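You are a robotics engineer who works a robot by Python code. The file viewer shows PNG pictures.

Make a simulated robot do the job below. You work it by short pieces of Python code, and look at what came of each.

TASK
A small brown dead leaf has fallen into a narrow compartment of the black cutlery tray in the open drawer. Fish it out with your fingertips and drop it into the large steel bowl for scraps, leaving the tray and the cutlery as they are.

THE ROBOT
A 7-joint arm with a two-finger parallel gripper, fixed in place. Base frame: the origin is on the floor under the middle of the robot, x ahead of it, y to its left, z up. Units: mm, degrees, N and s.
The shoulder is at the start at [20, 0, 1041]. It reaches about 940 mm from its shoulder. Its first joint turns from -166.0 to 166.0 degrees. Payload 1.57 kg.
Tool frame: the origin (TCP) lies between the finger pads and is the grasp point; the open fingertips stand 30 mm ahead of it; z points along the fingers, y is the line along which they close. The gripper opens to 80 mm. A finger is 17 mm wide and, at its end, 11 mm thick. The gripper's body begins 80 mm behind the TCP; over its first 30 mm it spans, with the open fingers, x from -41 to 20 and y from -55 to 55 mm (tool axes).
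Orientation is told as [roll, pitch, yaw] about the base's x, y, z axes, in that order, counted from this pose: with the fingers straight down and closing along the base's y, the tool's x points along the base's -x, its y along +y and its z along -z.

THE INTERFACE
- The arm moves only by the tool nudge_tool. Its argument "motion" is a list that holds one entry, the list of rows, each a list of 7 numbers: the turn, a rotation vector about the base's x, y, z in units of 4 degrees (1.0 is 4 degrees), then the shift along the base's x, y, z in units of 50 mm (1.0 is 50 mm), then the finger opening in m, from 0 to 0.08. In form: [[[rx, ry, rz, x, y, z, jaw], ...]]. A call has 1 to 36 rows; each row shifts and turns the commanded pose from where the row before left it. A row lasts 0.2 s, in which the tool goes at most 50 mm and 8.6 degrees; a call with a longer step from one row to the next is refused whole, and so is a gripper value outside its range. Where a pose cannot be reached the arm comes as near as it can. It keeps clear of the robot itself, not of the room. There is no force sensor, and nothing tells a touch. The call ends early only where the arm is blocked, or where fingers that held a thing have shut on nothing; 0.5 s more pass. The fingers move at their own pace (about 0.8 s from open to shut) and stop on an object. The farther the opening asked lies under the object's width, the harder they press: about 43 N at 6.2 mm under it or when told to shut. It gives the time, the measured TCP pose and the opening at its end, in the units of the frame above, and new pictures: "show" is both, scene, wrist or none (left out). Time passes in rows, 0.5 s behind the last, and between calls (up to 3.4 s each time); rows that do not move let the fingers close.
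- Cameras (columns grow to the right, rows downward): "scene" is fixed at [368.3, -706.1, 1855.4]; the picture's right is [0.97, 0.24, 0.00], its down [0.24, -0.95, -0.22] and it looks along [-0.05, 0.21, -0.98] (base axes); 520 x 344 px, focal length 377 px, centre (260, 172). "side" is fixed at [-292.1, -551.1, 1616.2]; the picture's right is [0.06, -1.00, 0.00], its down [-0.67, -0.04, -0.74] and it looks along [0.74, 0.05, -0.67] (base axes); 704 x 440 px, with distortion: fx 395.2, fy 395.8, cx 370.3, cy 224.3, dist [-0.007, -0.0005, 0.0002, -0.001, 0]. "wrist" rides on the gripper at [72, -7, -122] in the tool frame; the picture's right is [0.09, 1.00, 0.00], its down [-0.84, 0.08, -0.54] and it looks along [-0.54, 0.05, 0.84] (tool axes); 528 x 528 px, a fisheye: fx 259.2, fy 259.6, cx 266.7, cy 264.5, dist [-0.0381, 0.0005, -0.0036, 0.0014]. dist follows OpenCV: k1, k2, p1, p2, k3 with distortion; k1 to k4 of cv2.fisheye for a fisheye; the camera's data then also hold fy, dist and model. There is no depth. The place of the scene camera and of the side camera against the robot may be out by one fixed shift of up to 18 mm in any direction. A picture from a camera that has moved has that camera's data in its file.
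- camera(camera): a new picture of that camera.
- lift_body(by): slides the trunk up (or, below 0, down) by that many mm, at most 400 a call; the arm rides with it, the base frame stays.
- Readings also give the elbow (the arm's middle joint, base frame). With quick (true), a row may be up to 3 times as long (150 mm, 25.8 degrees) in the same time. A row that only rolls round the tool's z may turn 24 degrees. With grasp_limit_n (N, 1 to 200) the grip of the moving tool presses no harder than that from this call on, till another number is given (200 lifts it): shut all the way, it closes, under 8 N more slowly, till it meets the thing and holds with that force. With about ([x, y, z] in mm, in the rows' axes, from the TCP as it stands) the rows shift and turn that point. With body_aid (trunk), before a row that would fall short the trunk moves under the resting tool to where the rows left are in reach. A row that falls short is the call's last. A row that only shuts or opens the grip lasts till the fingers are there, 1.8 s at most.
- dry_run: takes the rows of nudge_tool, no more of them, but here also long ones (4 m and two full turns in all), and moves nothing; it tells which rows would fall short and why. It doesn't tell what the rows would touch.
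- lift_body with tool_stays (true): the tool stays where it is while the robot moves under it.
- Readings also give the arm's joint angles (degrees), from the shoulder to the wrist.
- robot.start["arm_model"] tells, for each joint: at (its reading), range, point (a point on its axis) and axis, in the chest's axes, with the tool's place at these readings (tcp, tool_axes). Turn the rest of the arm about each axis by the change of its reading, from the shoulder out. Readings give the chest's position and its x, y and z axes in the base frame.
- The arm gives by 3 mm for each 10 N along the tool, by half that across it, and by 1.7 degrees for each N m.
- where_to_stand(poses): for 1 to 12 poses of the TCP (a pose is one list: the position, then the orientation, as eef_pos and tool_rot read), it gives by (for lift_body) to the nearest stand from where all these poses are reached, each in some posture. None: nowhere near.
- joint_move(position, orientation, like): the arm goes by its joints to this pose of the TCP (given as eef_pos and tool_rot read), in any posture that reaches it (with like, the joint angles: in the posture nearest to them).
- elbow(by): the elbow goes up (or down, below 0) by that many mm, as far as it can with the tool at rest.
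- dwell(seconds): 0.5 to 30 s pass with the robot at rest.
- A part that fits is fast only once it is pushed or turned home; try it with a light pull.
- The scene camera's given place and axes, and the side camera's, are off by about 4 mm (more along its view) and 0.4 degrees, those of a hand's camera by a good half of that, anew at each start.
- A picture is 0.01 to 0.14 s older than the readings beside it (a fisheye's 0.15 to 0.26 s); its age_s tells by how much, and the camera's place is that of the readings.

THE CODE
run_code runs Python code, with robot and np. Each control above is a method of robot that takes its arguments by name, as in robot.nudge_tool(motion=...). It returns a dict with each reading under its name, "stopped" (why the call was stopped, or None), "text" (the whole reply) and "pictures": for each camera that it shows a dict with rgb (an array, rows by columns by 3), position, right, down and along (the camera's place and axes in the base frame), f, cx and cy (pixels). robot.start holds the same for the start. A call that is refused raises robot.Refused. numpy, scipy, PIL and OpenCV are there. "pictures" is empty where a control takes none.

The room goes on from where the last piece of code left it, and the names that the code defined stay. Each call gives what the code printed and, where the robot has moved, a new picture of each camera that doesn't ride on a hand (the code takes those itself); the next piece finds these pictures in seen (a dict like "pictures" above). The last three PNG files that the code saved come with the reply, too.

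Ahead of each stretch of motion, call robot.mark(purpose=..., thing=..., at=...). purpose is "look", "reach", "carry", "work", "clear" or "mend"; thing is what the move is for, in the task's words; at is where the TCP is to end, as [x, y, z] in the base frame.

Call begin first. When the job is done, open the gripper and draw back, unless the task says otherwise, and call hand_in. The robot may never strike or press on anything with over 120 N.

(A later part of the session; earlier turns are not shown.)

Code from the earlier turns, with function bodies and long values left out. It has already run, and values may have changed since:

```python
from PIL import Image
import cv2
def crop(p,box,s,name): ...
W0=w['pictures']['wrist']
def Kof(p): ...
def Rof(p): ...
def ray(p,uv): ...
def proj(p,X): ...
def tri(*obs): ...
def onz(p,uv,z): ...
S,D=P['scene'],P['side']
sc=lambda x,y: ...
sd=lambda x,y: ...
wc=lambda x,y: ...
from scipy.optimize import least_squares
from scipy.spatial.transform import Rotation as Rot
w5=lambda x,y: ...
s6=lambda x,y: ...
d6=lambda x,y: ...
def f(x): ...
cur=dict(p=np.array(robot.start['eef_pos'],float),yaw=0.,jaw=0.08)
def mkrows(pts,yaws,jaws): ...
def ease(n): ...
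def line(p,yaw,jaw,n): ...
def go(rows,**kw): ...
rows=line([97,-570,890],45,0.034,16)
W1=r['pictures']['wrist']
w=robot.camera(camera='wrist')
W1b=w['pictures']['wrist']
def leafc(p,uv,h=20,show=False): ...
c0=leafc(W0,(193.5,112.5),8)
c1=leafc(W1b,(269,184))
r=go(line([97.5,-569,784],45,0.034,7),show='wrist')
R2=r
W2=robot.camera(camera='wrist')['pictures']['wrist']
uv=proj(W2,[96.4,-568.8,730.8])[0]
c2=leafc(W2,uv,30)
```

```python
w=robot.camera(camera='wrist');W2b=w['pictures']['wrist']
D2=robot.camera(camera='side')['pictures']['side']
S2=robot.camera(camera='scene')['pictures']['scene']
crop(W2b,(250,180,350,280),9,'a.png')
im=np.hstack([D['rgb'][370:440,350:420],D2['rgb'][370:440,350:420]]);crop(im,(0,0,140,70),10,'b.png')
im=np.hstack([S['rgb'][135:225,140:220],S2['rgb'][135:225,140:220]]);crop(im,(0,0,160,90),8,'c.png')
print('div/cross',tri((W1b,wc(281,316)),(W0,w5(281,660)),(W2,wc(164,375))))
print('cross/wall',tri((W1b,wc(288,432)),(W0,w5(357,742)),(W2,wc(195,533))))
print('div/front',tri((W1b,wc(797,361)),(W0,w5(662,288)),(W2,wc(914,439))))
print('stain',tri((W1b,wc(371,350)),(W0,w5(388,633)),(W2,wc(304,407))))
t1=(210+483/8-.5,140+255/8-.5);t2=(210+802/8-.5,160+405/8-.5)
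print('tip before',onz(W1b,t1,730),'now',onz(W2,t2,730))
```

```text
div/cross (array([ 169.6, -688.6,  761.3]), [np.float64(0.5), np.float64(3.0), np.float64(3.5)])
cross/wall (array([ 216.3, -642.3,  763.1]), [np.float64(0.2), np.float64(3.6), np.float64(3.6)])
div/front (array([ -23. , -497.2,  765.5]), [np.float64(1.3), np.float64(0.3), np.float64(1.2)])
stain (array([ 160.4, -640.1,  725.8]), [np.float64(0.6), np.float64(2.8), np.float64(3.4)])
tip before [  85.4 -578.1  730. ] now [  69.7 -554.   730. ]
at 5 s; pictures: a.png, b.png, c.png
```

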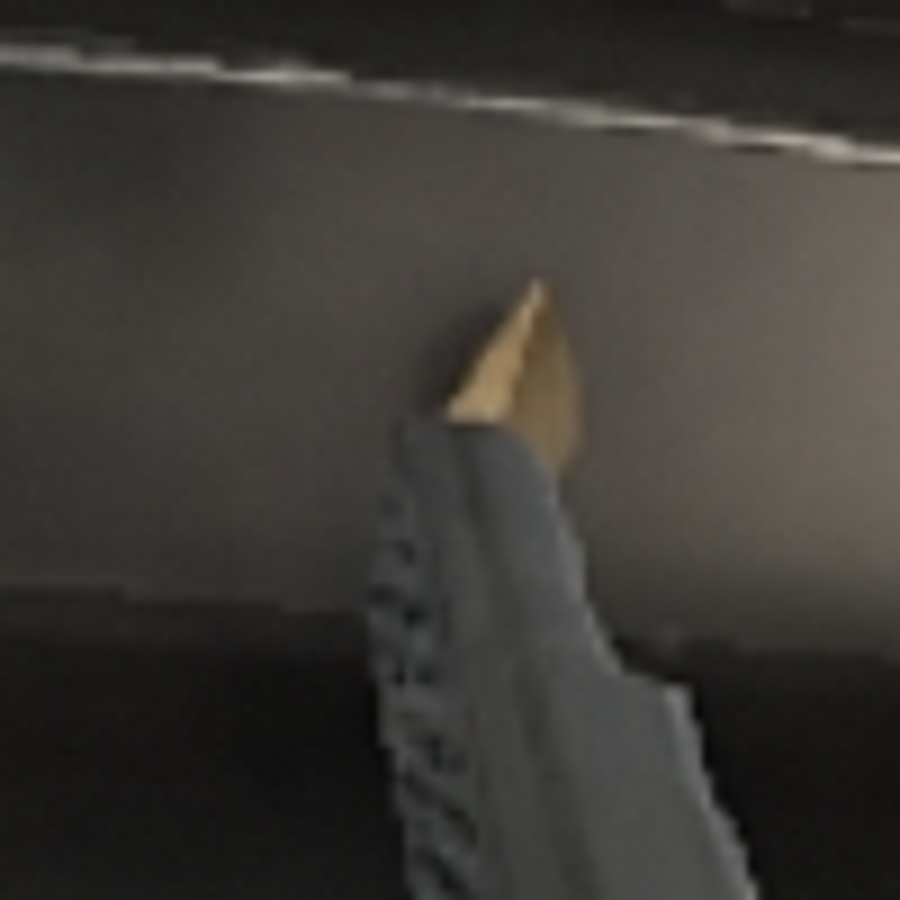

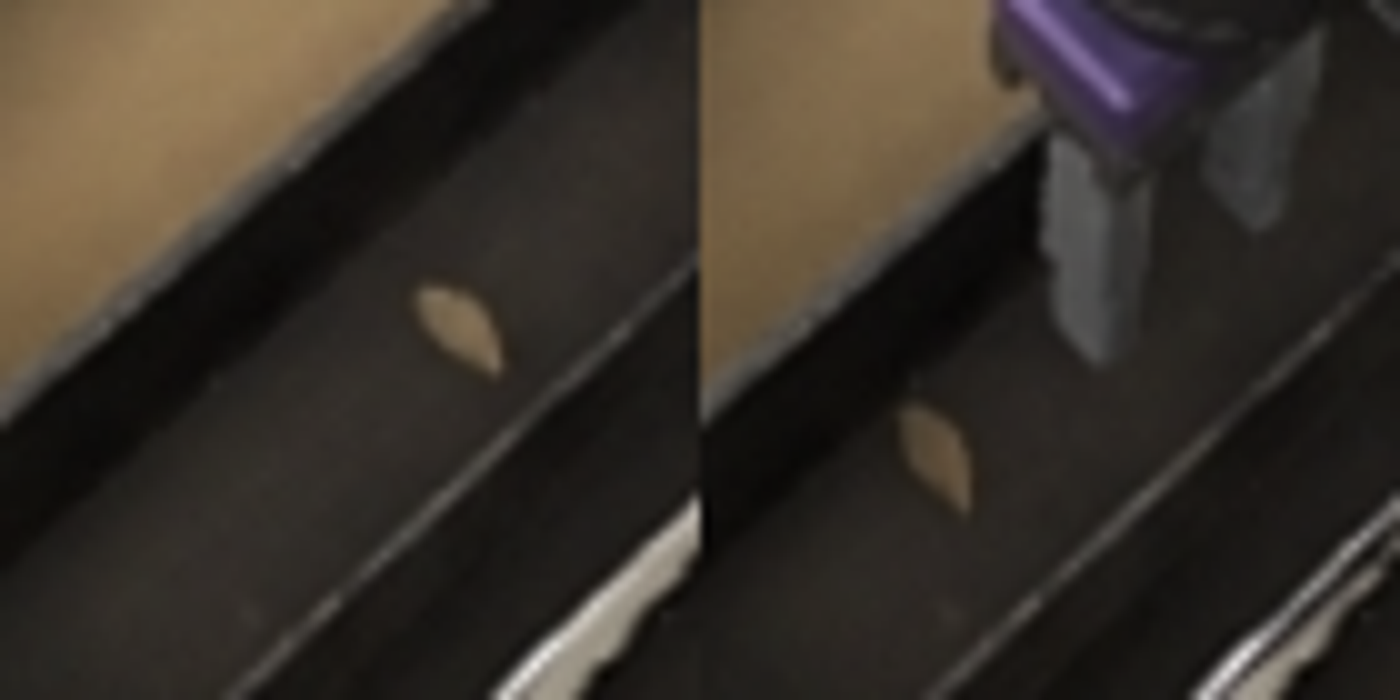

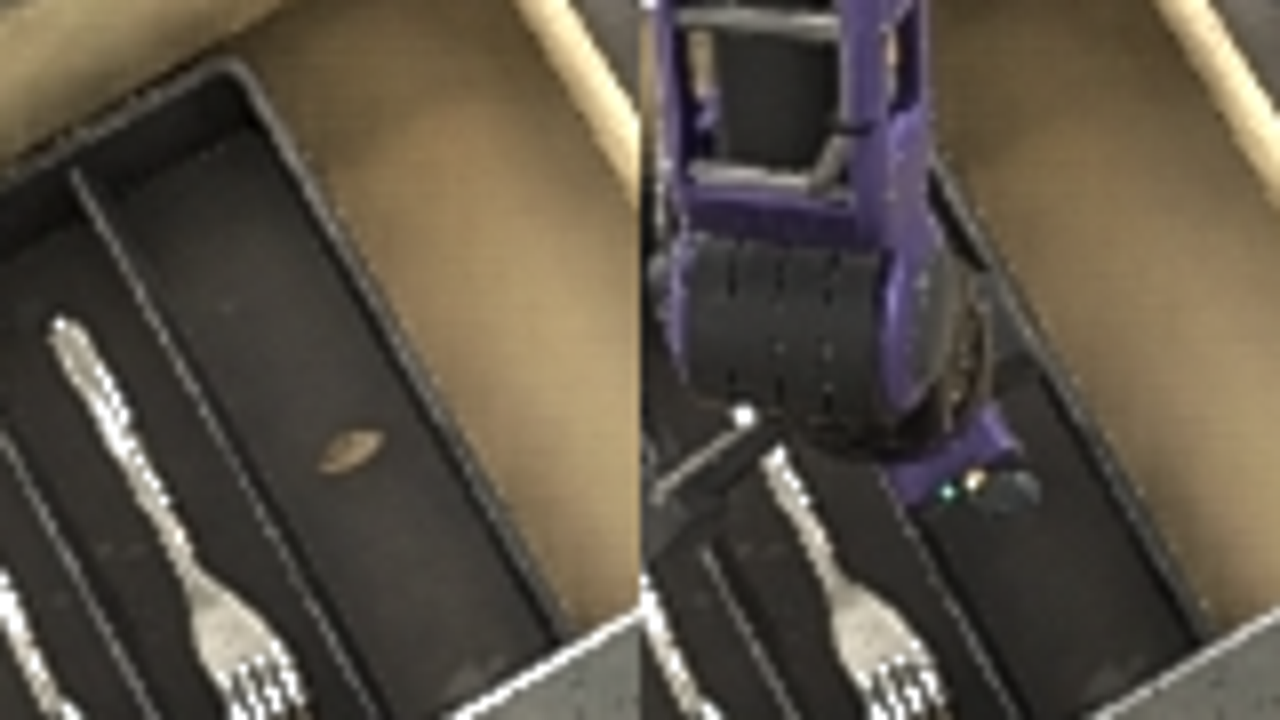

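```python
def leafmom(p,uv,z,h=9):
    u,v=int(uv[0]),int(uv[1]);a=p['rgb'][v-h:v+h,u-h:u+h].astype(float);R=a[...,0]
    m=(R>(np.median(R)+R[h-1:h+2,h-1:h+2].mean())/2).astype(np.uint8)
    n,l=cv2.connectedComponents(m);m=(l==l[h,h]);md=cv2.dilate(m.astype(np.uint8),np.ones((3,3)))>0
    bg=np.median(R);wt=np.clip((R-bg)/(np.median(R[m])-bg),0,1)*md
    yy,xx=np.mgrid[v-h:v+h,u-h:u+h];X=np.array([onz(p,q,z)[:2] for q in zip(xx[md],yy[md])]);w=wt[md]
    c=(X*w[:,None]).sum(0)/w.sum();C=np.cov((X-c).T,aweights=w+1e-9);e,V=np.linalg.eigh(C)
    return c,np.degrees(np.arctan2(V[1,1],V[0,1]))%180,4*np.sqrt(e)
a=leafmom(D,(396,403),728);b=leafmom(D2,(373,415),728);print(a,b,b[0]-a[0])
print(leafmom(W1b,(268,183),729,16),leafmom(W0,(193,112),729),leafmom(S,(183,191),729))
# fingertip corners in the wrist picture, against the nominal tool geometry
def toolR(r): return Rot.from_euler('xyz',r['tool_rot'],degrees=True).as_matrix()@np.diag([-1,1,-1.])
def t2b(r,q): return np.array(r['eef_pos'])+np.array(q,float)@toolR(r).T
print((W2['position']-np.array(R2['eef_pos']))@toolR(R2))
for q in ([8.5,-17,30],[8.5,17,30],[-8.5,-17,30],[-8.5,17,30]):
    print(q,(proj(W2,t2b(R2,q))[0]+.5-[210,160])*8)
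for q in ([8.5,-40,30],[8.5,40,30],[-8.5,-40,30],[-8.5,40,30]):
    print(q,(proj(W0,t2b(robot.start,q))[0]+.5-[130,190])*4)
def bright(p,box,s,name,g=0.55):
    a=(255*(p['rgb']/255.)**g).astype(np.uint8);crop(a,box,s,name)
bright(W1b,(80,90,430,260),4,'a.png');bright(W2,(30,80,500,320),3,'b.png');bright(W0,(90,10,290,210),6,'c.png')
```

```text
(array([  98.5, -582.8]), np.float64(47.872571742364016), array([12.6, 24.1])) (array([  67. , -535.1]), np.float64(33.90945767997144), array([12.2, 24.5])) [-31.6  47.7]
(array([  95.7, -568.1]), np.float64(44.99341640796922), array([11.4, 23.5])) (array([  97.3, -569.6]), np.float64(47.26021825187195), array([12.5, 25.7])) (array([  97.5, -577.6]), np.float64(43.146526827122614), array([13.3, 25.7]))
[  73.2   -7.3 -123. ]
[8.5, -17, 30] [261.4 464.6]
[8.5, 17, 30] [683.5 500.2]
[-8.5, -17, 30] [251.7 651.8]
[-8.5, 17, 30] [655.2 684.1]
[8.5, -40, 30] [310.3 105.8]
[8.5, 40, 30] [799.5 148.2]
[-8.5, -40, 30] [311.5 198.9]
[-8.5, 40, 30] [779.6 237.6]
at 5 s; pictures: a.png, b.png, c.png
```

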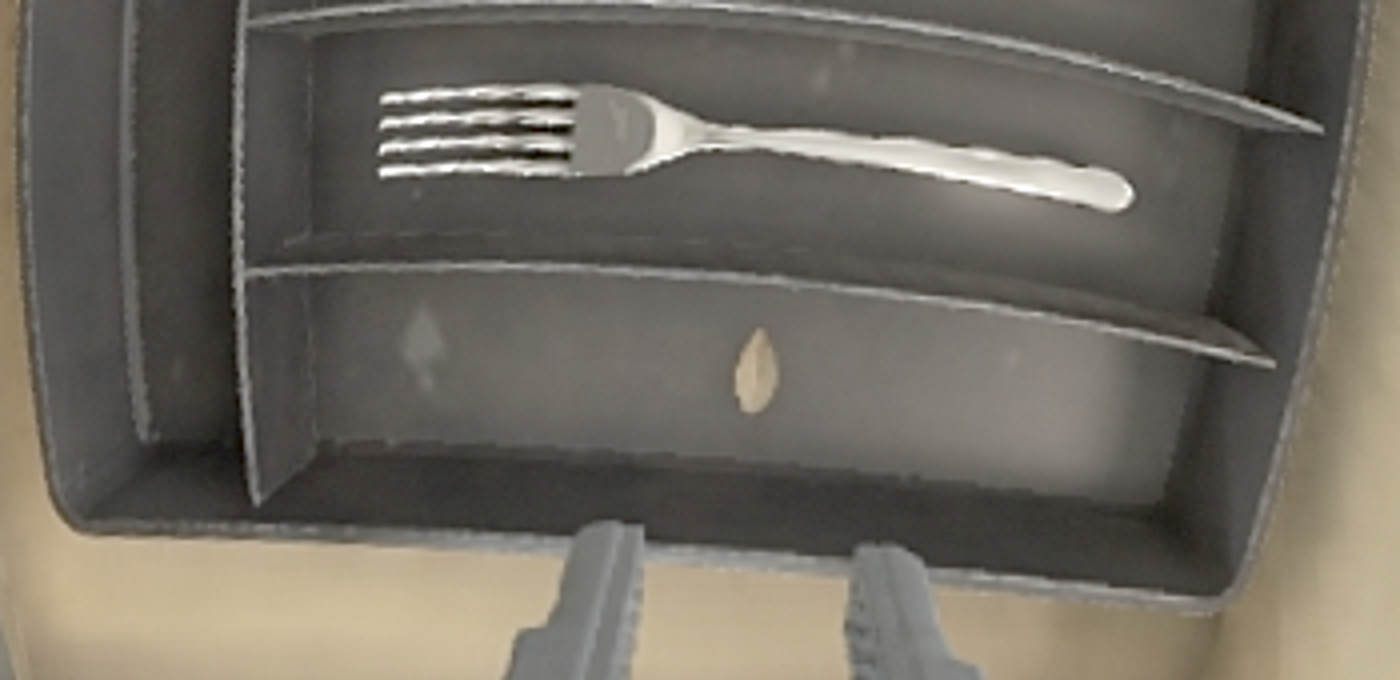

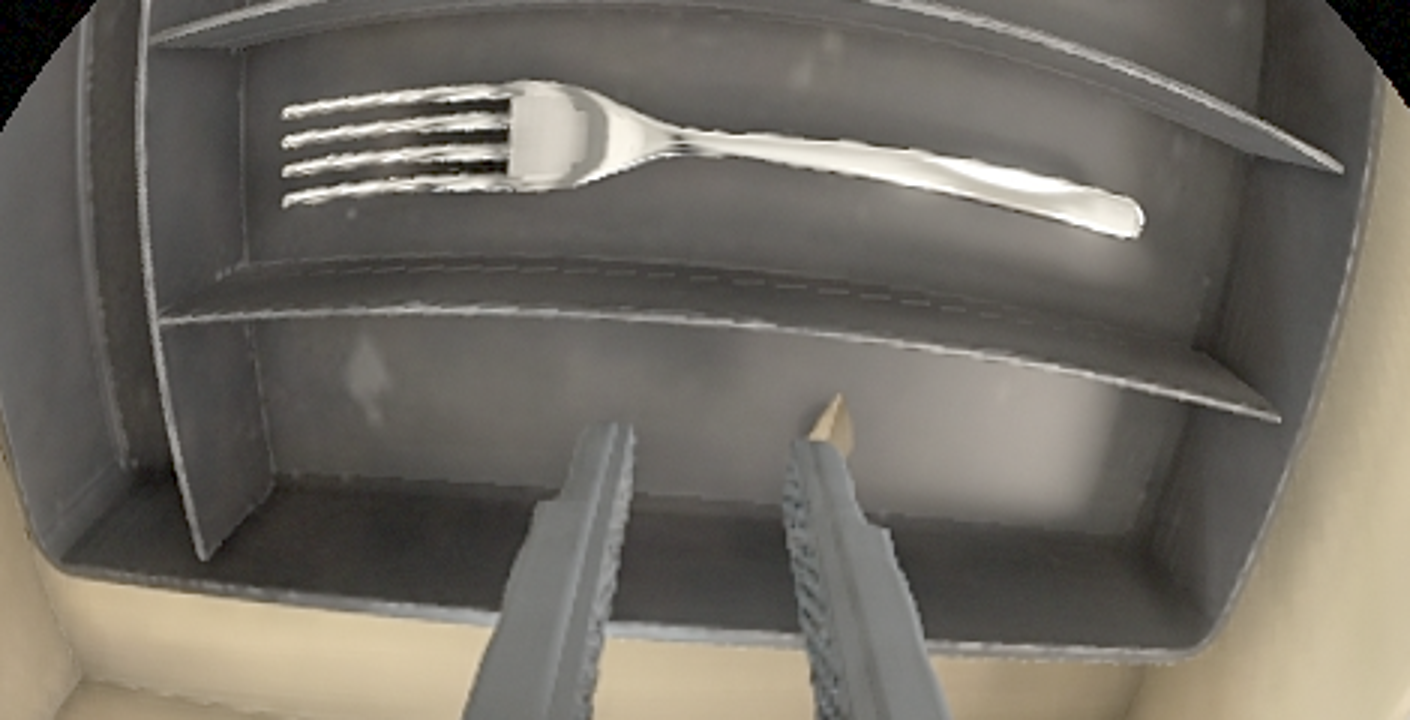

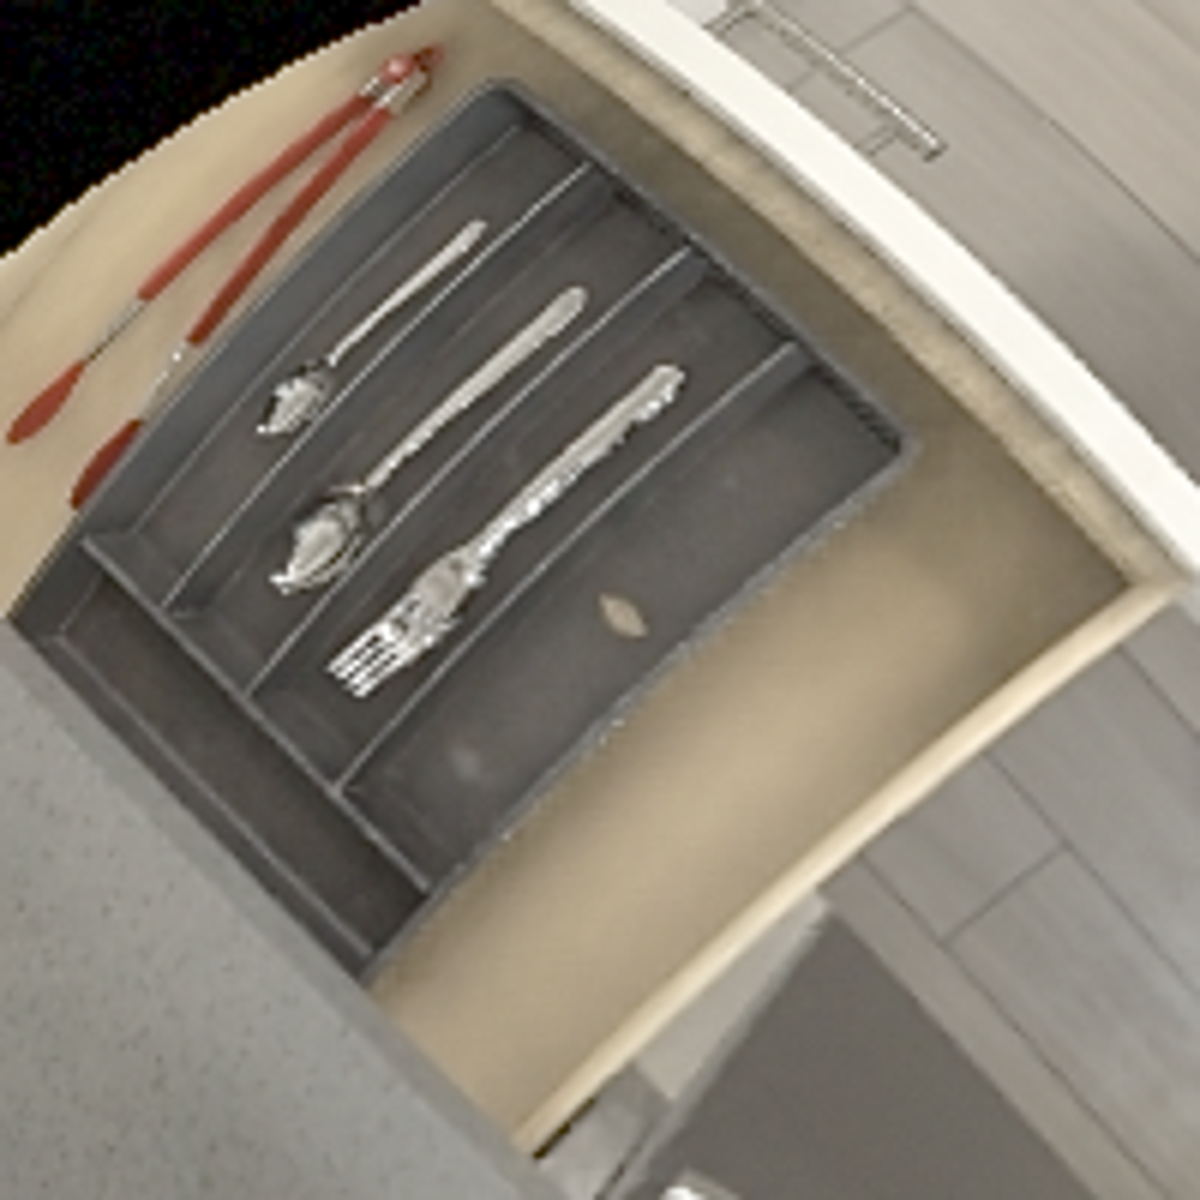

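```python
print(W2['age_s'],W2b['age_s'],D2['age_s'])
r=robot.dwell(seconds=0.8);print(r['text']);R3=r
W3=robot.camera(camera='wrist')['pictures']['wrist']
D3=robot.camera(camera='side')['pictures']['side']
bright(W3,(30,80,500,320),3,'a.png')
im=np.hstack([D2['rgb'][370:440,340:420],D3['rgb'][370:440,340:420]]);crop(im,(0,0,160,70),9,'b.png')
```

```text
0.207 0.207 0.08
time: 6.2
eef_pos: [97.2, -569.2, 783.8]
tool_rot: [0.1, 0.0, 45.0]
finger_gap: 34.0
joint angles: [81.5, 51.9, -1.1, 84.0, 1.1, 44.2, -127.9]
elbow: [63.9, -300.2, 1235.2]
trunk travel left (down, up): [-56.0, 59.0]
chest position: [-0.6, 0.3, 1041.1]
chest axes: [[1.0, 0.0, 0.0], [0.0, 1.0, 0.0], [0.0, 0.0, 1.0]]
at 6 s; pictures: scene, side, a.png, b.png
```

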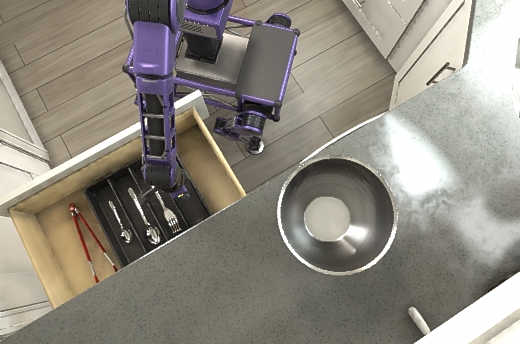

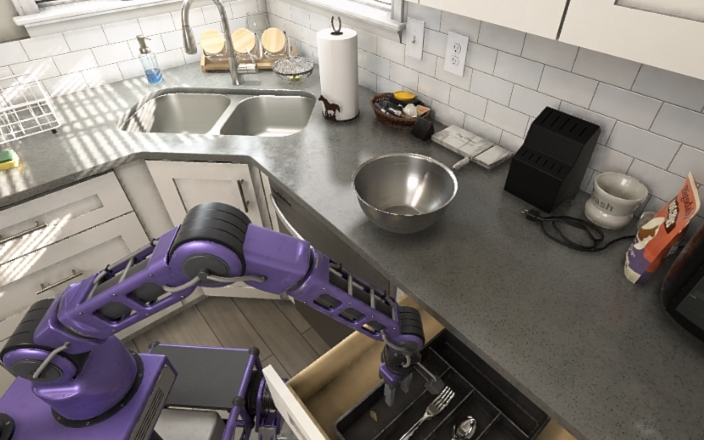

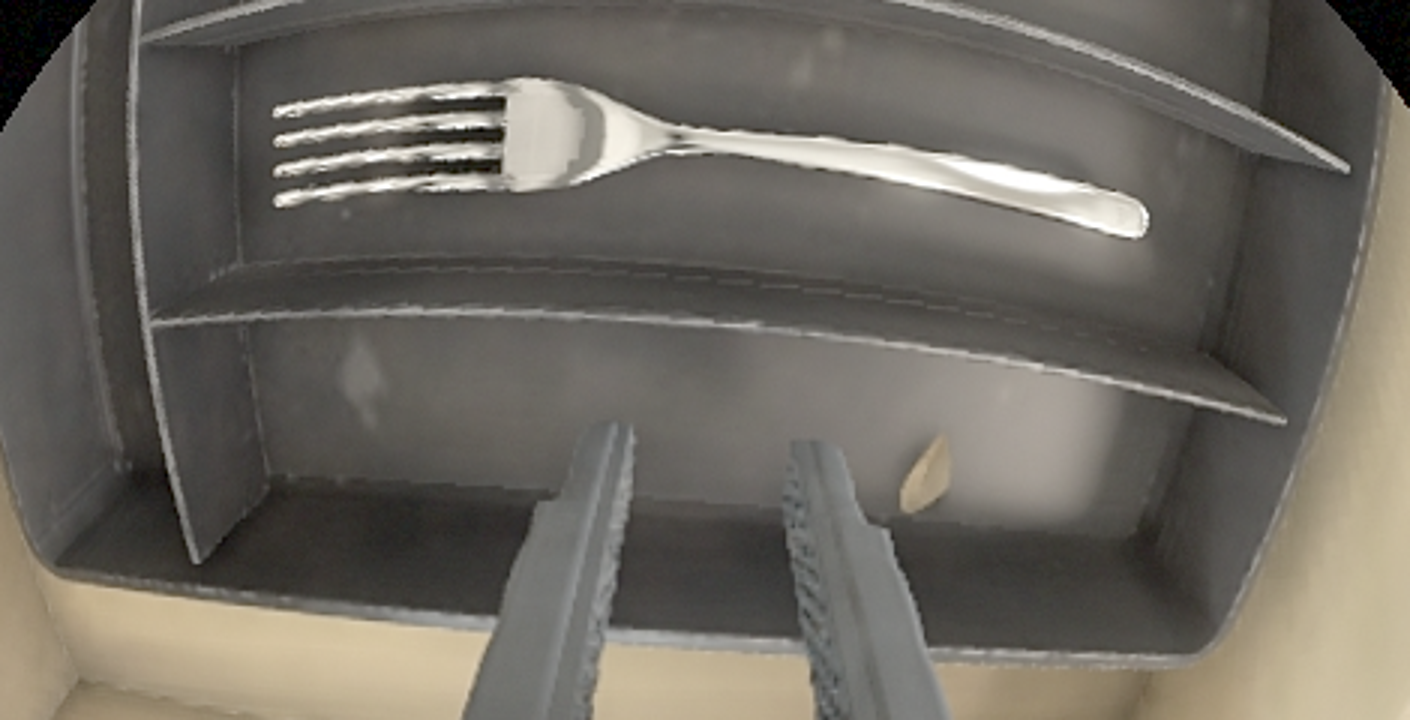

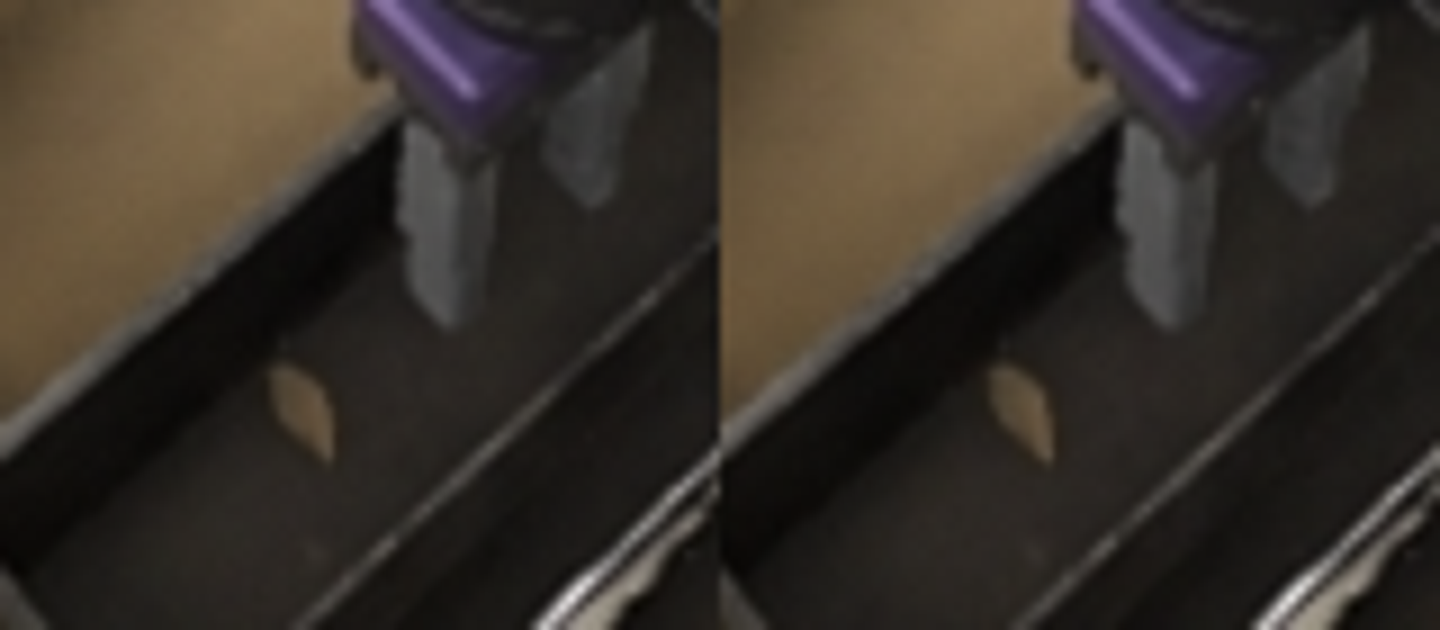

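```python
b3=lambda x,y:(30+x/3-.5,80+y/3-.5)
print(leafmom(D3,(373,415),728))
def ortho(p,z,c,half=(130,60),s=5,g=0.6):
    # picture right = along the compartment toward the drawer front, down = toward outer wall
    u=np.array([-1,1,0])/2**.5;v=np.array([1,1,0])/2**.5
    A,B=np.meshgrid(np.arange(-half[0],half[0],1/s),np.arange(-half[1],half[1],1/s))
    X=np.array([c[0],c[1],z])+A.reshape(-1,1)*u+B.reshape(-1,1)*v
    uv=proj(p,X).astype(np.float32).reshape(*A.shape,2)
    return (255*(cv2.remap(p['rgb'],uv[...,0],uv[...,1],cv2.INTER_CUBIC)/255.)**g).astype(np.uint8)
for z in (726,729):
    a=onz(W3,b3(944,433),z);b=onz(W3,b3(905,513),z);print(z,a,b,(a+b)/2,np.degrees(np.arctan2(*(b-a)[1::-1])))
c3=leafc(W3,b3(925,478),22);print(c3,onz(W3,c3,728))
v=np.array([1,1,0])/2**.5
print('leaf v',onz(W3,c3,728)@v,'floor edge',onz(W3,b3(700,502),726)@v,onz(W3,b3(930,520),726)@v,'rim',onz(W3,b3(700,632),770)@v,'divider',onz(W3,b3(900,343),765)@v)
Image.fromarray(ortho(W3,728,(65,-521),(50,50),8)).save('a.png')
```

```text
(array([  66.8, -534.9]), np.float64(32.78152045047648), array([12., 25.]))
726 [  55.4 -526.3  726. ] [  76.9 -512.6  726. ] [  66.2 -519.4  726. ] 32.41952794092313
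729 [  55.4 -527.9  729. ] [  76.5 -514.5  729. ] [  65.9 -521.2  729. ] 32.4195279409231
[339.  238.2] [  65.5 -519.4  728. ]
leaf v -320.9519100683519 floor edge -306.10071858900267 -306.6237682090267 rim -297.4172849056046 divider -366.50677239562845
at 6 s; pictures: a.png
```

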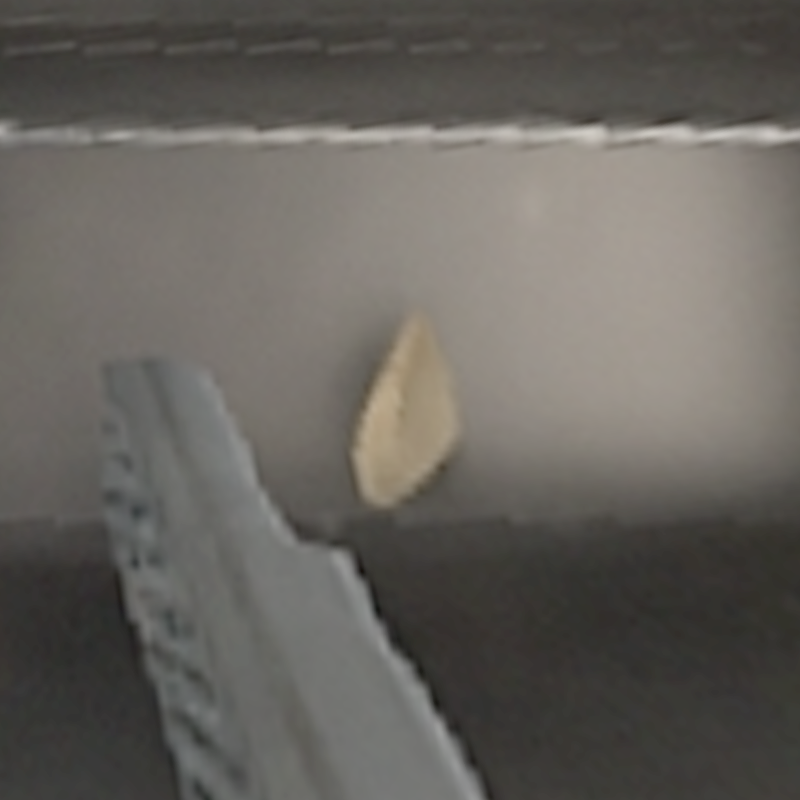

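```python
robot.mark(purpose='reach',thing='dead leaf',at=[64,-521,757])
rows=line([64.5,-521,775],35,0.028,6)+[[0,0,0,0,0,0,0.028]]
r=go(rows,show='both');R4=r
W4=r['pictures']['wrist']
bright(W4,(30,80,500,320),3,'a.png')
bright(W4,(210,170,330,290),8,'b.png')
uv=proj(W4,[65.5,-519.4,728])[0];print(uv)
```

```text
time: 7.9
eef_pos: [64.8, -522.1, 772.8]
tool_rot: [-0.1, 0.1, 35.1]
finger_gap: 28.1
joint angles: [83.0, 47.1, -2.9, 97.0, 3.6, 35.9, -123.0]
elbow: [53.8, -285.2, 1260.7]
joints allow a turn about the tool's z of: [340.0, -90.0]
trunk travel left (down, up): [-56.0, 59.0]
chest position: [-0.6, 0.3, 1041.1]
chest axes: [[1.0, 0.0, 0.0], [0.0, 1.0, 0.0], [0.0, 0.0, 1.0]]
[268.6 225.2]
at 8 s; pictures: scene, side, a.png, b.png
```

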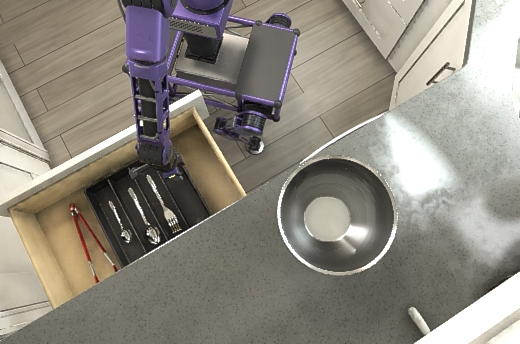

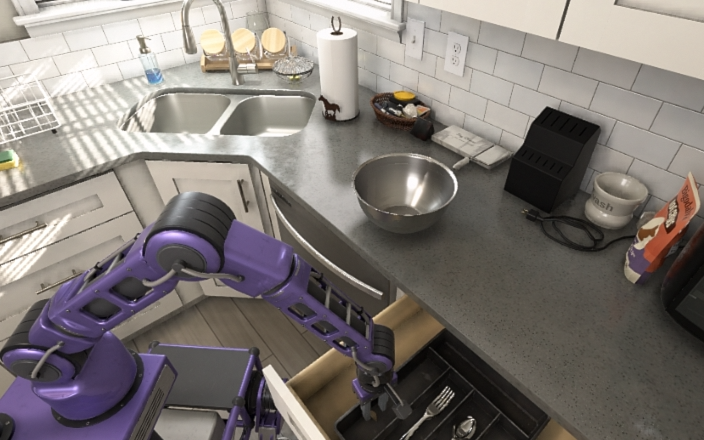

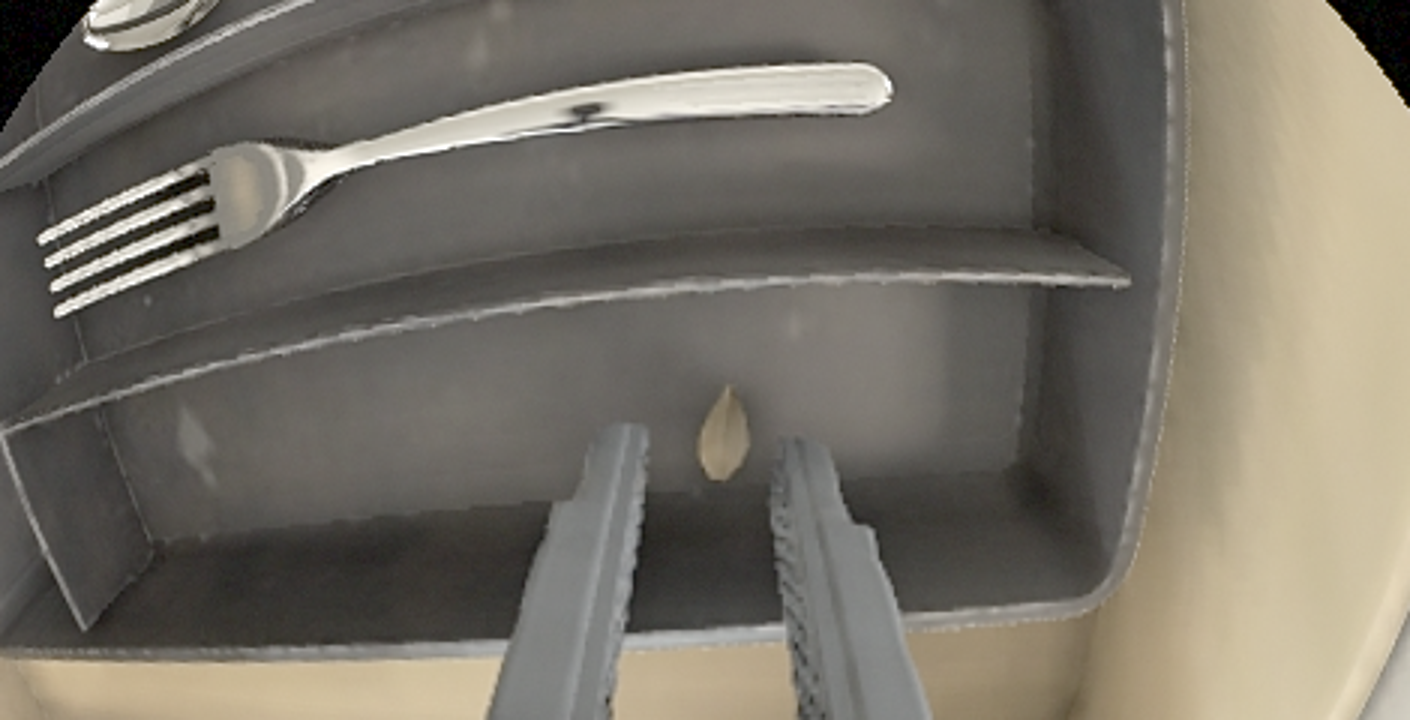

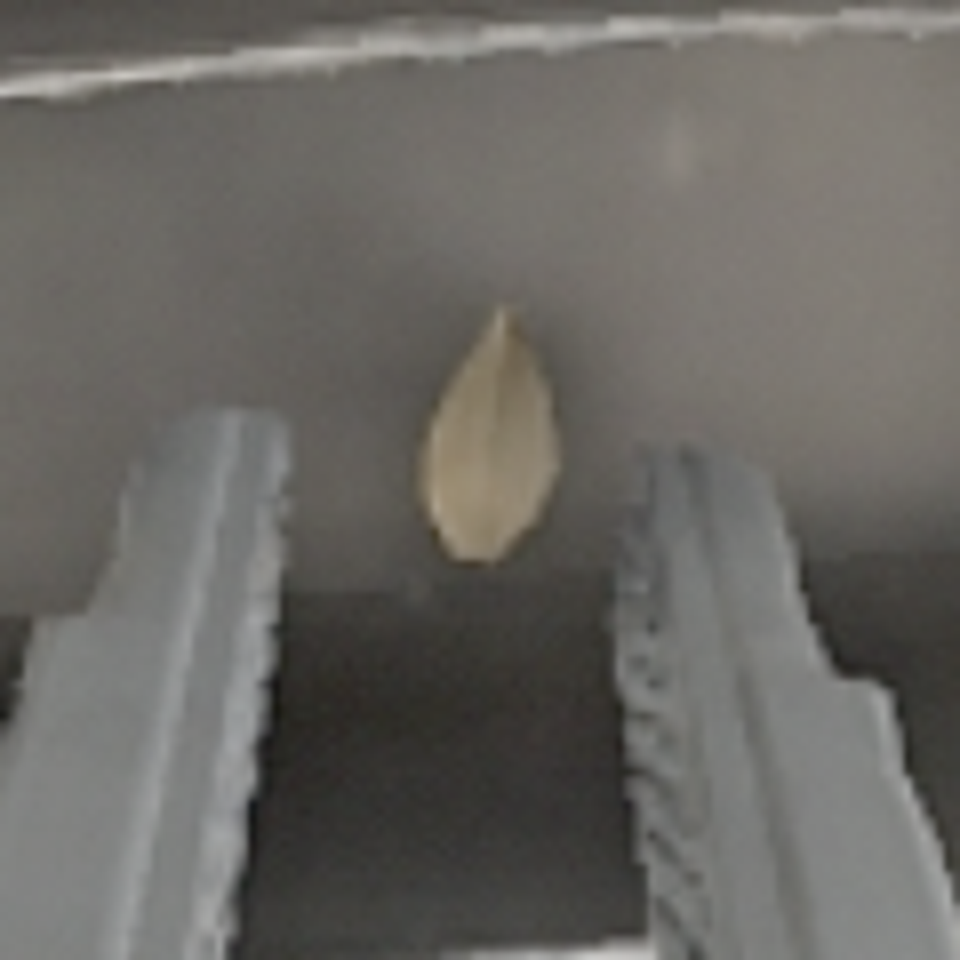

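```python
b1=lambda x,y:(80+x/4-.5,90+y/4-.5)
c4=leafc(W4,(271,226),22)
F={ 'stain':(b1(423,343),b3(361,376),b3(195,439)),
 'stain2':(b1(427,383),b3(369,418),b3(209,477)),
 'dot':(b1(417,193),b3(346,214),b3(147,301)),
 'sp1':(b1(823,77),b3(801,71),b3(475,51)),
 'sp2':(b1(845,52),b3(833,42),b3(502,14)),
 'sp3':(b1(1013,355),b3(1002,401),b3(795,323)),
 'div/cross':(b1(243,273),b3(149,324),b3(2,433)),
 'cross/wall':(b1(257,503),b3(197,563),b3(85,630)),
 'div/front':(b1(1275,365),b3(1286,422),b3(1130,283)),
 'forkend':(b1(1135,192),b3(1149,220),b3(892,89)),
 'tine1':(b1(380,100),b3(273,113),b3(38,241)),
 'tine4':(b1(378,174),b3(274,203),b3(55,314)),
 'leaf':(None,c3,c4),
 'leaftip':(None,b3(944,433),b3(729,383))}
Ws=[W1b,W3,W4];X0=[]
for k,o in F.items():
    t=tri(*[(p,q) for p,q in zip(Ws,o) if q is not None]);X0.append(t[0]);print(k,t,tri((W3,o[1]),(W4,o[2]))[0])
def adj(p,x):
    q=dict(p);R=Rot.from_rotvec(np.radians(x[3:])).as_matrix()
    q['position']=p['position']+x[:3]
    for k in('right','down','along'):q[k]=R@p[k]
    return q
def res(x):
    cs=[adj(p,x[6*i:6*i+6]) for i,p in enumerate(Ws)];X=x[18:].reshape(-1,3);o=[]
    for Xi,ob in zip(X,F.values()):
        for p,q in zip(cs,ob):
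            if q is not None:o+=list((proj(p,Xi)[0]-q)/0.4)
    o+=list(x[:18]/np.array([.8,.8,2,.3,.3,.3]+[.7,.7,.7,.3,.3,.3]*2))
    o+=list((X[:6,2]-X[:6,2].mean())/0.2)
    return np.array(o)
s=least_squares(res,np.r_[np.zeros(18),np.ravel(X0)])
print(s.x[:18].reshape(3,6),np.sqrt((s.fun**2).mean()))
for k,X in zip(F,s.x[18:].reshape(-1,3)):print(k,X)
print('sd',np.sqrt(np.diag(np.linalg.inv(s.jac.T@s.jac)))[20])
print('leaf in tool',(onz(W4,c4,728)-R4['eef_pos'])@toolR(R4))
```

```text
stain (array([ 166.3, -639. ,  715.8]), [np.float64(1.3), np.float64(1.0), np.float64(0.6)]) [ 168.3 -639.   713.8]
stain2 (array([ 173.8, -629.1,  717.2]), [np.float64(1.3), np.float64(0.8), np.float64(0.7)]) [ 175.5 -628.8  715.7]
dot (array([ 134.9, -673. ,  716.9]), [np.float64(1.9), np.float64(0.7), np.float64(1.1)]) [ 135.8 -672.5  716.6]
sp1 (array([  28.1, -621.7,  718.6]), [np.float64(1.9), np.float64(0.6), np.float64(1.2)]) [  28.9 -621.1  719.1]
sp2 (array([  17.6, -623.3,  715.5]), [np.float64(1.7), np.float64(0.8), np.float64(1.5)]) [  18.2 -622.3  717.6]
sp3 (array([  35. , -523.3,  721.6]), [np.float64(2.1), np.float64(2.6), np.float64(1.0)]) [  35.8 -521.2  718.6]
div/cross (array([ 171.3, -687.8,  760.4]), [np.float64(1.7), np.float64(0.8), np.float64(1.1)]) [ 174.1 -688.6  758.4]
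cross/wall (array([ 218.4, -640.9,  761.4]), [np.float64(1.7), np.float64(0.9), np.float64(1.2)]) [ 222.3 -640.9  759. ]
div/front (array([ -23.3, -495.4,  765.6]), [np.float64(1.1), np.float64(0.3), np.float64(0.8)]) [ -23.1 -494.6  764.9]
forkend (array([ -20.8, -547.4,  735.7]), [np.float64(2.1), np.float64(0.2), np.float64(2.0)]) [ -19.7 -547.   736.4]
tine1 (array([ 113.4, -692.7,  756.6]), [np.float64(1.5), np.float64(0.4), np.float64(1.1)]) [ 114.2 -692.6  756.2]
tine4 (array([ 127.4, -678.5,  756.6]), [np.float64(1.6), np.float64(0.6), np.float64(1.1)]) [ 128.6 -678.5  755.7]
leaf (array([  66. , -517.2,  725. ]), [np.float64(0.4), np.float64(0.4)]) [  66.  -517.2  725. ]
leaftip (array([  55.2, -524.7,  722.6]), [np.float64(0.3), np.float64(0.3)]) [  55.2 -524.7  722.6]
[[ 0.5  0.2  0.3  0.2 -0.3 -0.1]
 [ 0.3  0.2 -0.8 -0.2 -0.  -0. ]
 [-0.6 -0.4  0.8  0.1 -0.1 -0.1]] 0.9674401605536261
stain [ 166.9 -639.   716.2]
stain2 [ 175.3 -629.2  716.3]
dot [ 136.  -673.2  716.3]
sp1 [  28.8 -621.8  716.3]
sp2 [  18.2 -623.   716.2]
sp3 [  35.7 -520.9  716.2]
div/cross [ 171.9 -687.8  760.7]
cross/wall [ 220.  -641.1  761. ]
div/front [ -24.9 -491.1  759.4]
forkend [ -20.8 -546.2  732.2]
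tine1 [ 113.6 -692.4  757.3]
tine4 [ 127.8 -678.3  757.1]
leaf [  66.7 -516.4  722.1]
leaftip [  55.8 -524.   719.6]
sd 2.4997574405059524
leaf in tool [-2.9  3.3 44.8]
at 8 s; pictures: none, as the robot has not moved
```

```python
def patch(p,X,half,s=3):
    a=ortho(p,X[2],X[:2],(half,half),s,1.0).astype(np.float32).mean(2);a=np.log(a+5)
    return cv2.GaussianBlur(a,(0,0),1.5)-cv2.GaussianBlur(a,(0,0),12)
u_=np.array([-1,1,0])/2**.5;v_=np.array([1,1,0])/2**.5
def match(pa,pb,X,half,m=5,s=3):
    A=patch(pa,X,half+m,s)[m*s:-m*s,m*s:-m*s];B=patch(pb,X,half+m,s)
    c=cv2.matchTemplate(B,A,cv2.TM_CCOEFF_NORMED);j,i=np.unravel_index(c.argmax(),c.shape)
    if min(i,j)==0 or max(i,j)>=c.shape[0]-1:return None,0
    f=lambda a,b,d:0.5*(a-d)/(a-2*b+d)
    du=(i+f(*c[j,i-1:i+2]))/s-m;dv=(j+f(*c[j-1:j+2,i]))/s-m
    return proj(pb,X+du*u_+dv*v_)[0],c.max()
G={}
for (k,o),X in zip(F.items(),X0):
    X=onz(W3,o[1],X[2]);h={'stain':12,'leaf':14,'sp1':7,'sp3':7,'forkend':8}.get(k,5)
    q1,s1=match(W3,W1b,X,h) if o[0] is not None else (None,0);q4,s4=match(W3,W4,X,h)
    G[k]=(q1 if s1>.65 else None,np.array(o[1]),q4 if s4>.65 else None)
    print(k,round(float(s1),2),round(float(s4),2),'13:',tri((W1b,q1),(W3,o[1])) if q1 is not None else '','34:',tri((W4,q4),(W3,o[1])) if q4 is not None else '')
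def res(x):
    cs=[adj(p,x[6*i:6*i+6]) for i,p in enumerate(Ws)];X=x[18:].reshape(-1,3);o=[]
    for Xi,ob in zip(X,G.values()):
        for p,q in zip(cs,ob):
            if q is not None:o+=list((proj(p,Xi)[0]-q)/0.3)
    o+=list((x[:18]-np.r_[0.4,0.9,1.2,np.zeros(15)])/np.array([.8,.8,1.0,.25,.25,.25]+[.7,.7,.7,.25,.25,.25]*2))
    o+=list((X[:6,2]-X[:6,2].mean())/0.2)+list((X[:,2]-np.array(X0)[:,2])/50)
    return np.array(o)
s=least_squares(res,np.r_[np.zeros(18),np.ravel(X0)],loss='soft_l1')
print(s.x[:18].reshape(3,6),np.sqrt((s.fun**2).mean()))
for k,X in zip(F,s.x[18:].reshape(-1,3)):print(k,X)
print('sd',np.sqrt(np.diag(np.linalg.inv(s.jac.T@s.jac)))[20])
crop(R4['pictures']['side'],(345,385,405,440),14,'a.png')
print((proj(D,[t2b(R4,[0,19.5,30]),t2b(R4,[0,-19.5,30])])+.5-[345,385])*14)
print((proj(D,[onz(W4,c4,z) for z in (715,722,729)])+.5-[345,385])*14)
```

```text
stain 0.98 0.98 13: (array([ 161.7, -639.1,  725. ]), [np.float64(0.9), np.float64(0.9)]) 34: (array([ 167.4, -638.8,  715.6]), [np.float64(0.1), np.float64(0.1)])
stain2 0.98 0.99 13: (array([ 169.2, -629.6,  725.6]), [np.float64(0.9), np.float64(0.9)]) 34: (array([ 175.4, -628.8,  715.8]), [np.float64(0.1), np.float64(0.1)])
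dot 0.0 0.67 13:  34: (array([ 135.5, -673.2,  715.7]), [np.float64(0.7), np.float64(0.7)])
sp1 0.93 0.97 13: (array([  26.5, -621.6,  703.5]), [np.float64(0.8), np.float64(0.8)]) 34: (array([  28.8, -621. ,  718.1]), [np.float64(0.4), np.float64(0.4)])
sp2 0.85 0.98 13: (array([  16.9, -623. ,  713.8]), [np.float64(0.4), np.float64(0.4)]) 34: (array([  18. , -622.5,  718.4]), [np.float64(0.3), np.float64(0.3)])
sp3 0.92 0.87 13: (array([  36.9, -525.3,  727.6]), [np.float64(0.8), np.float64(0.8)]) 34: (array([  36.8, -520.7,  719.4]), [np.float64(0.3), np.float64(0.3)])
div/cross 0.96 0.88 13: (array([ 169. , -687.3,  763.8]), [np.float64(1.1), np.float64(1.1)]) 34: (array([ 173.9, -688.5,  758.6]), [np.float64(0.1), np.float64(0.1)])
cross/wall 0.92 0.95 13: (array([ 214.9, -640.9,  765.6]), [np.float64(0.7), np.float64(0.7)]) 34: (array([ 222.7, -640.9,  758.9]), [np.float64(0.0), np.float64(0.0)])
div/front 0.97 0.95 13: (array([ -23.7, -495.5,  765.3]), [np.float64(0.7), np.float64(0.7)]) 34: (array([ -23.1, -494.9,  765.1]), [np.float64(0.1), np.float64(0.1)])
forkend 0.94 0.96 13: (array([ -21.2, -548. ,  736.1]), [np.float64(0.9), np.float64(0.9)]) 34: (array([ -19.7, -547.8,  737.4]), [np.float64(0.4), np.float64(0.4)])
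tine1 0.96 0.96 13: (array([ 112.2, -692.6,  758.4]), [np.float64(1.0), np.float64(1.0)]) 34: (array([ 114.3, -692.6,  756.1]), [np.float64(0.5), np.float64(0.5)])
tine4 0.96 0.96 13: (array([ 125.6, -677.9,  760.2]), [np.float64(1.0), np.float64(1.0)]) 34: (array([ 128.5, -678.2,  756.3]), [np.float64(0.4), np.float64(0.4)])
leaf 0.0 0.82 13:  34: (array([  65.5, -516.8,  723.2]), [np.float64(0.4), np.float64(0.4)])
leaftip 0.0 0.79 13:  34: (array([  55. , -524.5,  721.9]), [np.float64(0.6), np.float64(0.6)])
[[ 1.   1.   1.2  0.  -0.1  0.1]
 [ 0.2  0.3 -0.7 -0.2 -0.  -0. ]
 [-0.8 -0.3  0.7  0.2 -0.1 -0.1]] 0.6894206131225744
stain [ 167.2 -639.2  715.8]
stain2 [ 175.3 -629.3  715.8]
dot [ 135.7 -673.4  715.8]
sp1 [  28.7 -621.6  715.8]
sp2 [  17.7 -623.   715.8]
sp3 [  36.9 -519.5  715.8]
div/cross [ 172.6 -688.3  759.8]
cross/wall [ 220.5 -640.9  760.5]
div/front [ -25.2 -491.   759.5]
forkend [ -21.  -546.8  733.3]
tine1 [ 113.8 -692.8  756.5]
tine4 [ 127.9 -678.4  756.8]
leaf [  66.2 -515.7  719.9]
leaftip [  55.5 -523.4  718.2]
sd 2.434758331390983
Traceback (most recent call last):
  File "code14", line 31, in <module>
    crop(R4['pictures']['side'],(345,385,405,440),14,'a.png')
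         ~~~~~~~~~~~~~~^^^^^^^^
KeyError: 'side'
at 8 s; pictures: none, as the robot has not moved
```

```python
robot.mark(purpose='reach',thing='dead leaf',at=[65,-517,748])
n=6;s_=ease(n);p0=cur['p'].copy()
pts=[p0+np.array([0.3*min(1,k*2),4.8*min(1,k*2),-25.5*k]) for k in s_]
rows=mkrows(pts,[35]*n,[0.028]*n)+[[0,0,0,0,0,0,0.028]]
r=go(rows,show='wrist');R5=r;W5=r['pictures']['wrist']
bright(W5,(30,80,500,320),3,'a.png');bright(W5,(210,170,330,290),8,'b.png')
Xs=s.x[18:].reshape(-1,3);W4a=adj(W4,s.x[12:18]);obs=[]
for k,X in zip(F,Xs):
    q,sc_=match(W4a,W5,X,{'stain':12,'leaf':8,'sp1':7,'sp3':7,'forkend':8}.get(k,5))
    if sc_>.75:obs.append((X,q))
e=least_squares(lambda x:np.ravel([proj(adj(W5,x),X)[0]-q for X,q in obs]),np.zeros(6),loss='soft_l1',f_scale=.3)
print(len(obs),e.x,'camera moved',adj(W5,e.x)['position']-W4a['position'],np.abs(e.fun).mean())
```

```text
time: 9.4
eef_pos: [64.0, -517.1, 756.4]
tool_rot: [0.0, 0.0, 35.1]
finger_gap: 28.3
joint angles: [83.1, 48.9, -2.6, 97.3, 3.5, 33.9, -122.9]
elbow: [51.5, -295.9, 1252.4]
joints allow a turn about the tool's z of: [340.0, -100.0]
trunk travel left (down, up): [-56.0, 59.0]
chest position: [0.6, 0.6, 1039.8]
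chest axes: [[1.0, 0.0, 0.0001], [0.0, 1.0, -0.0012], [-0.0001, 0.0012, 1.0]]
14 [-0.8  0.6 -1.3  0.2 -0.1 -0. ] camera moved [  0.6   4.5 -17.4] 0.20275378401053448
at 9 s; pictures: scene, side, a.png, b.png
```

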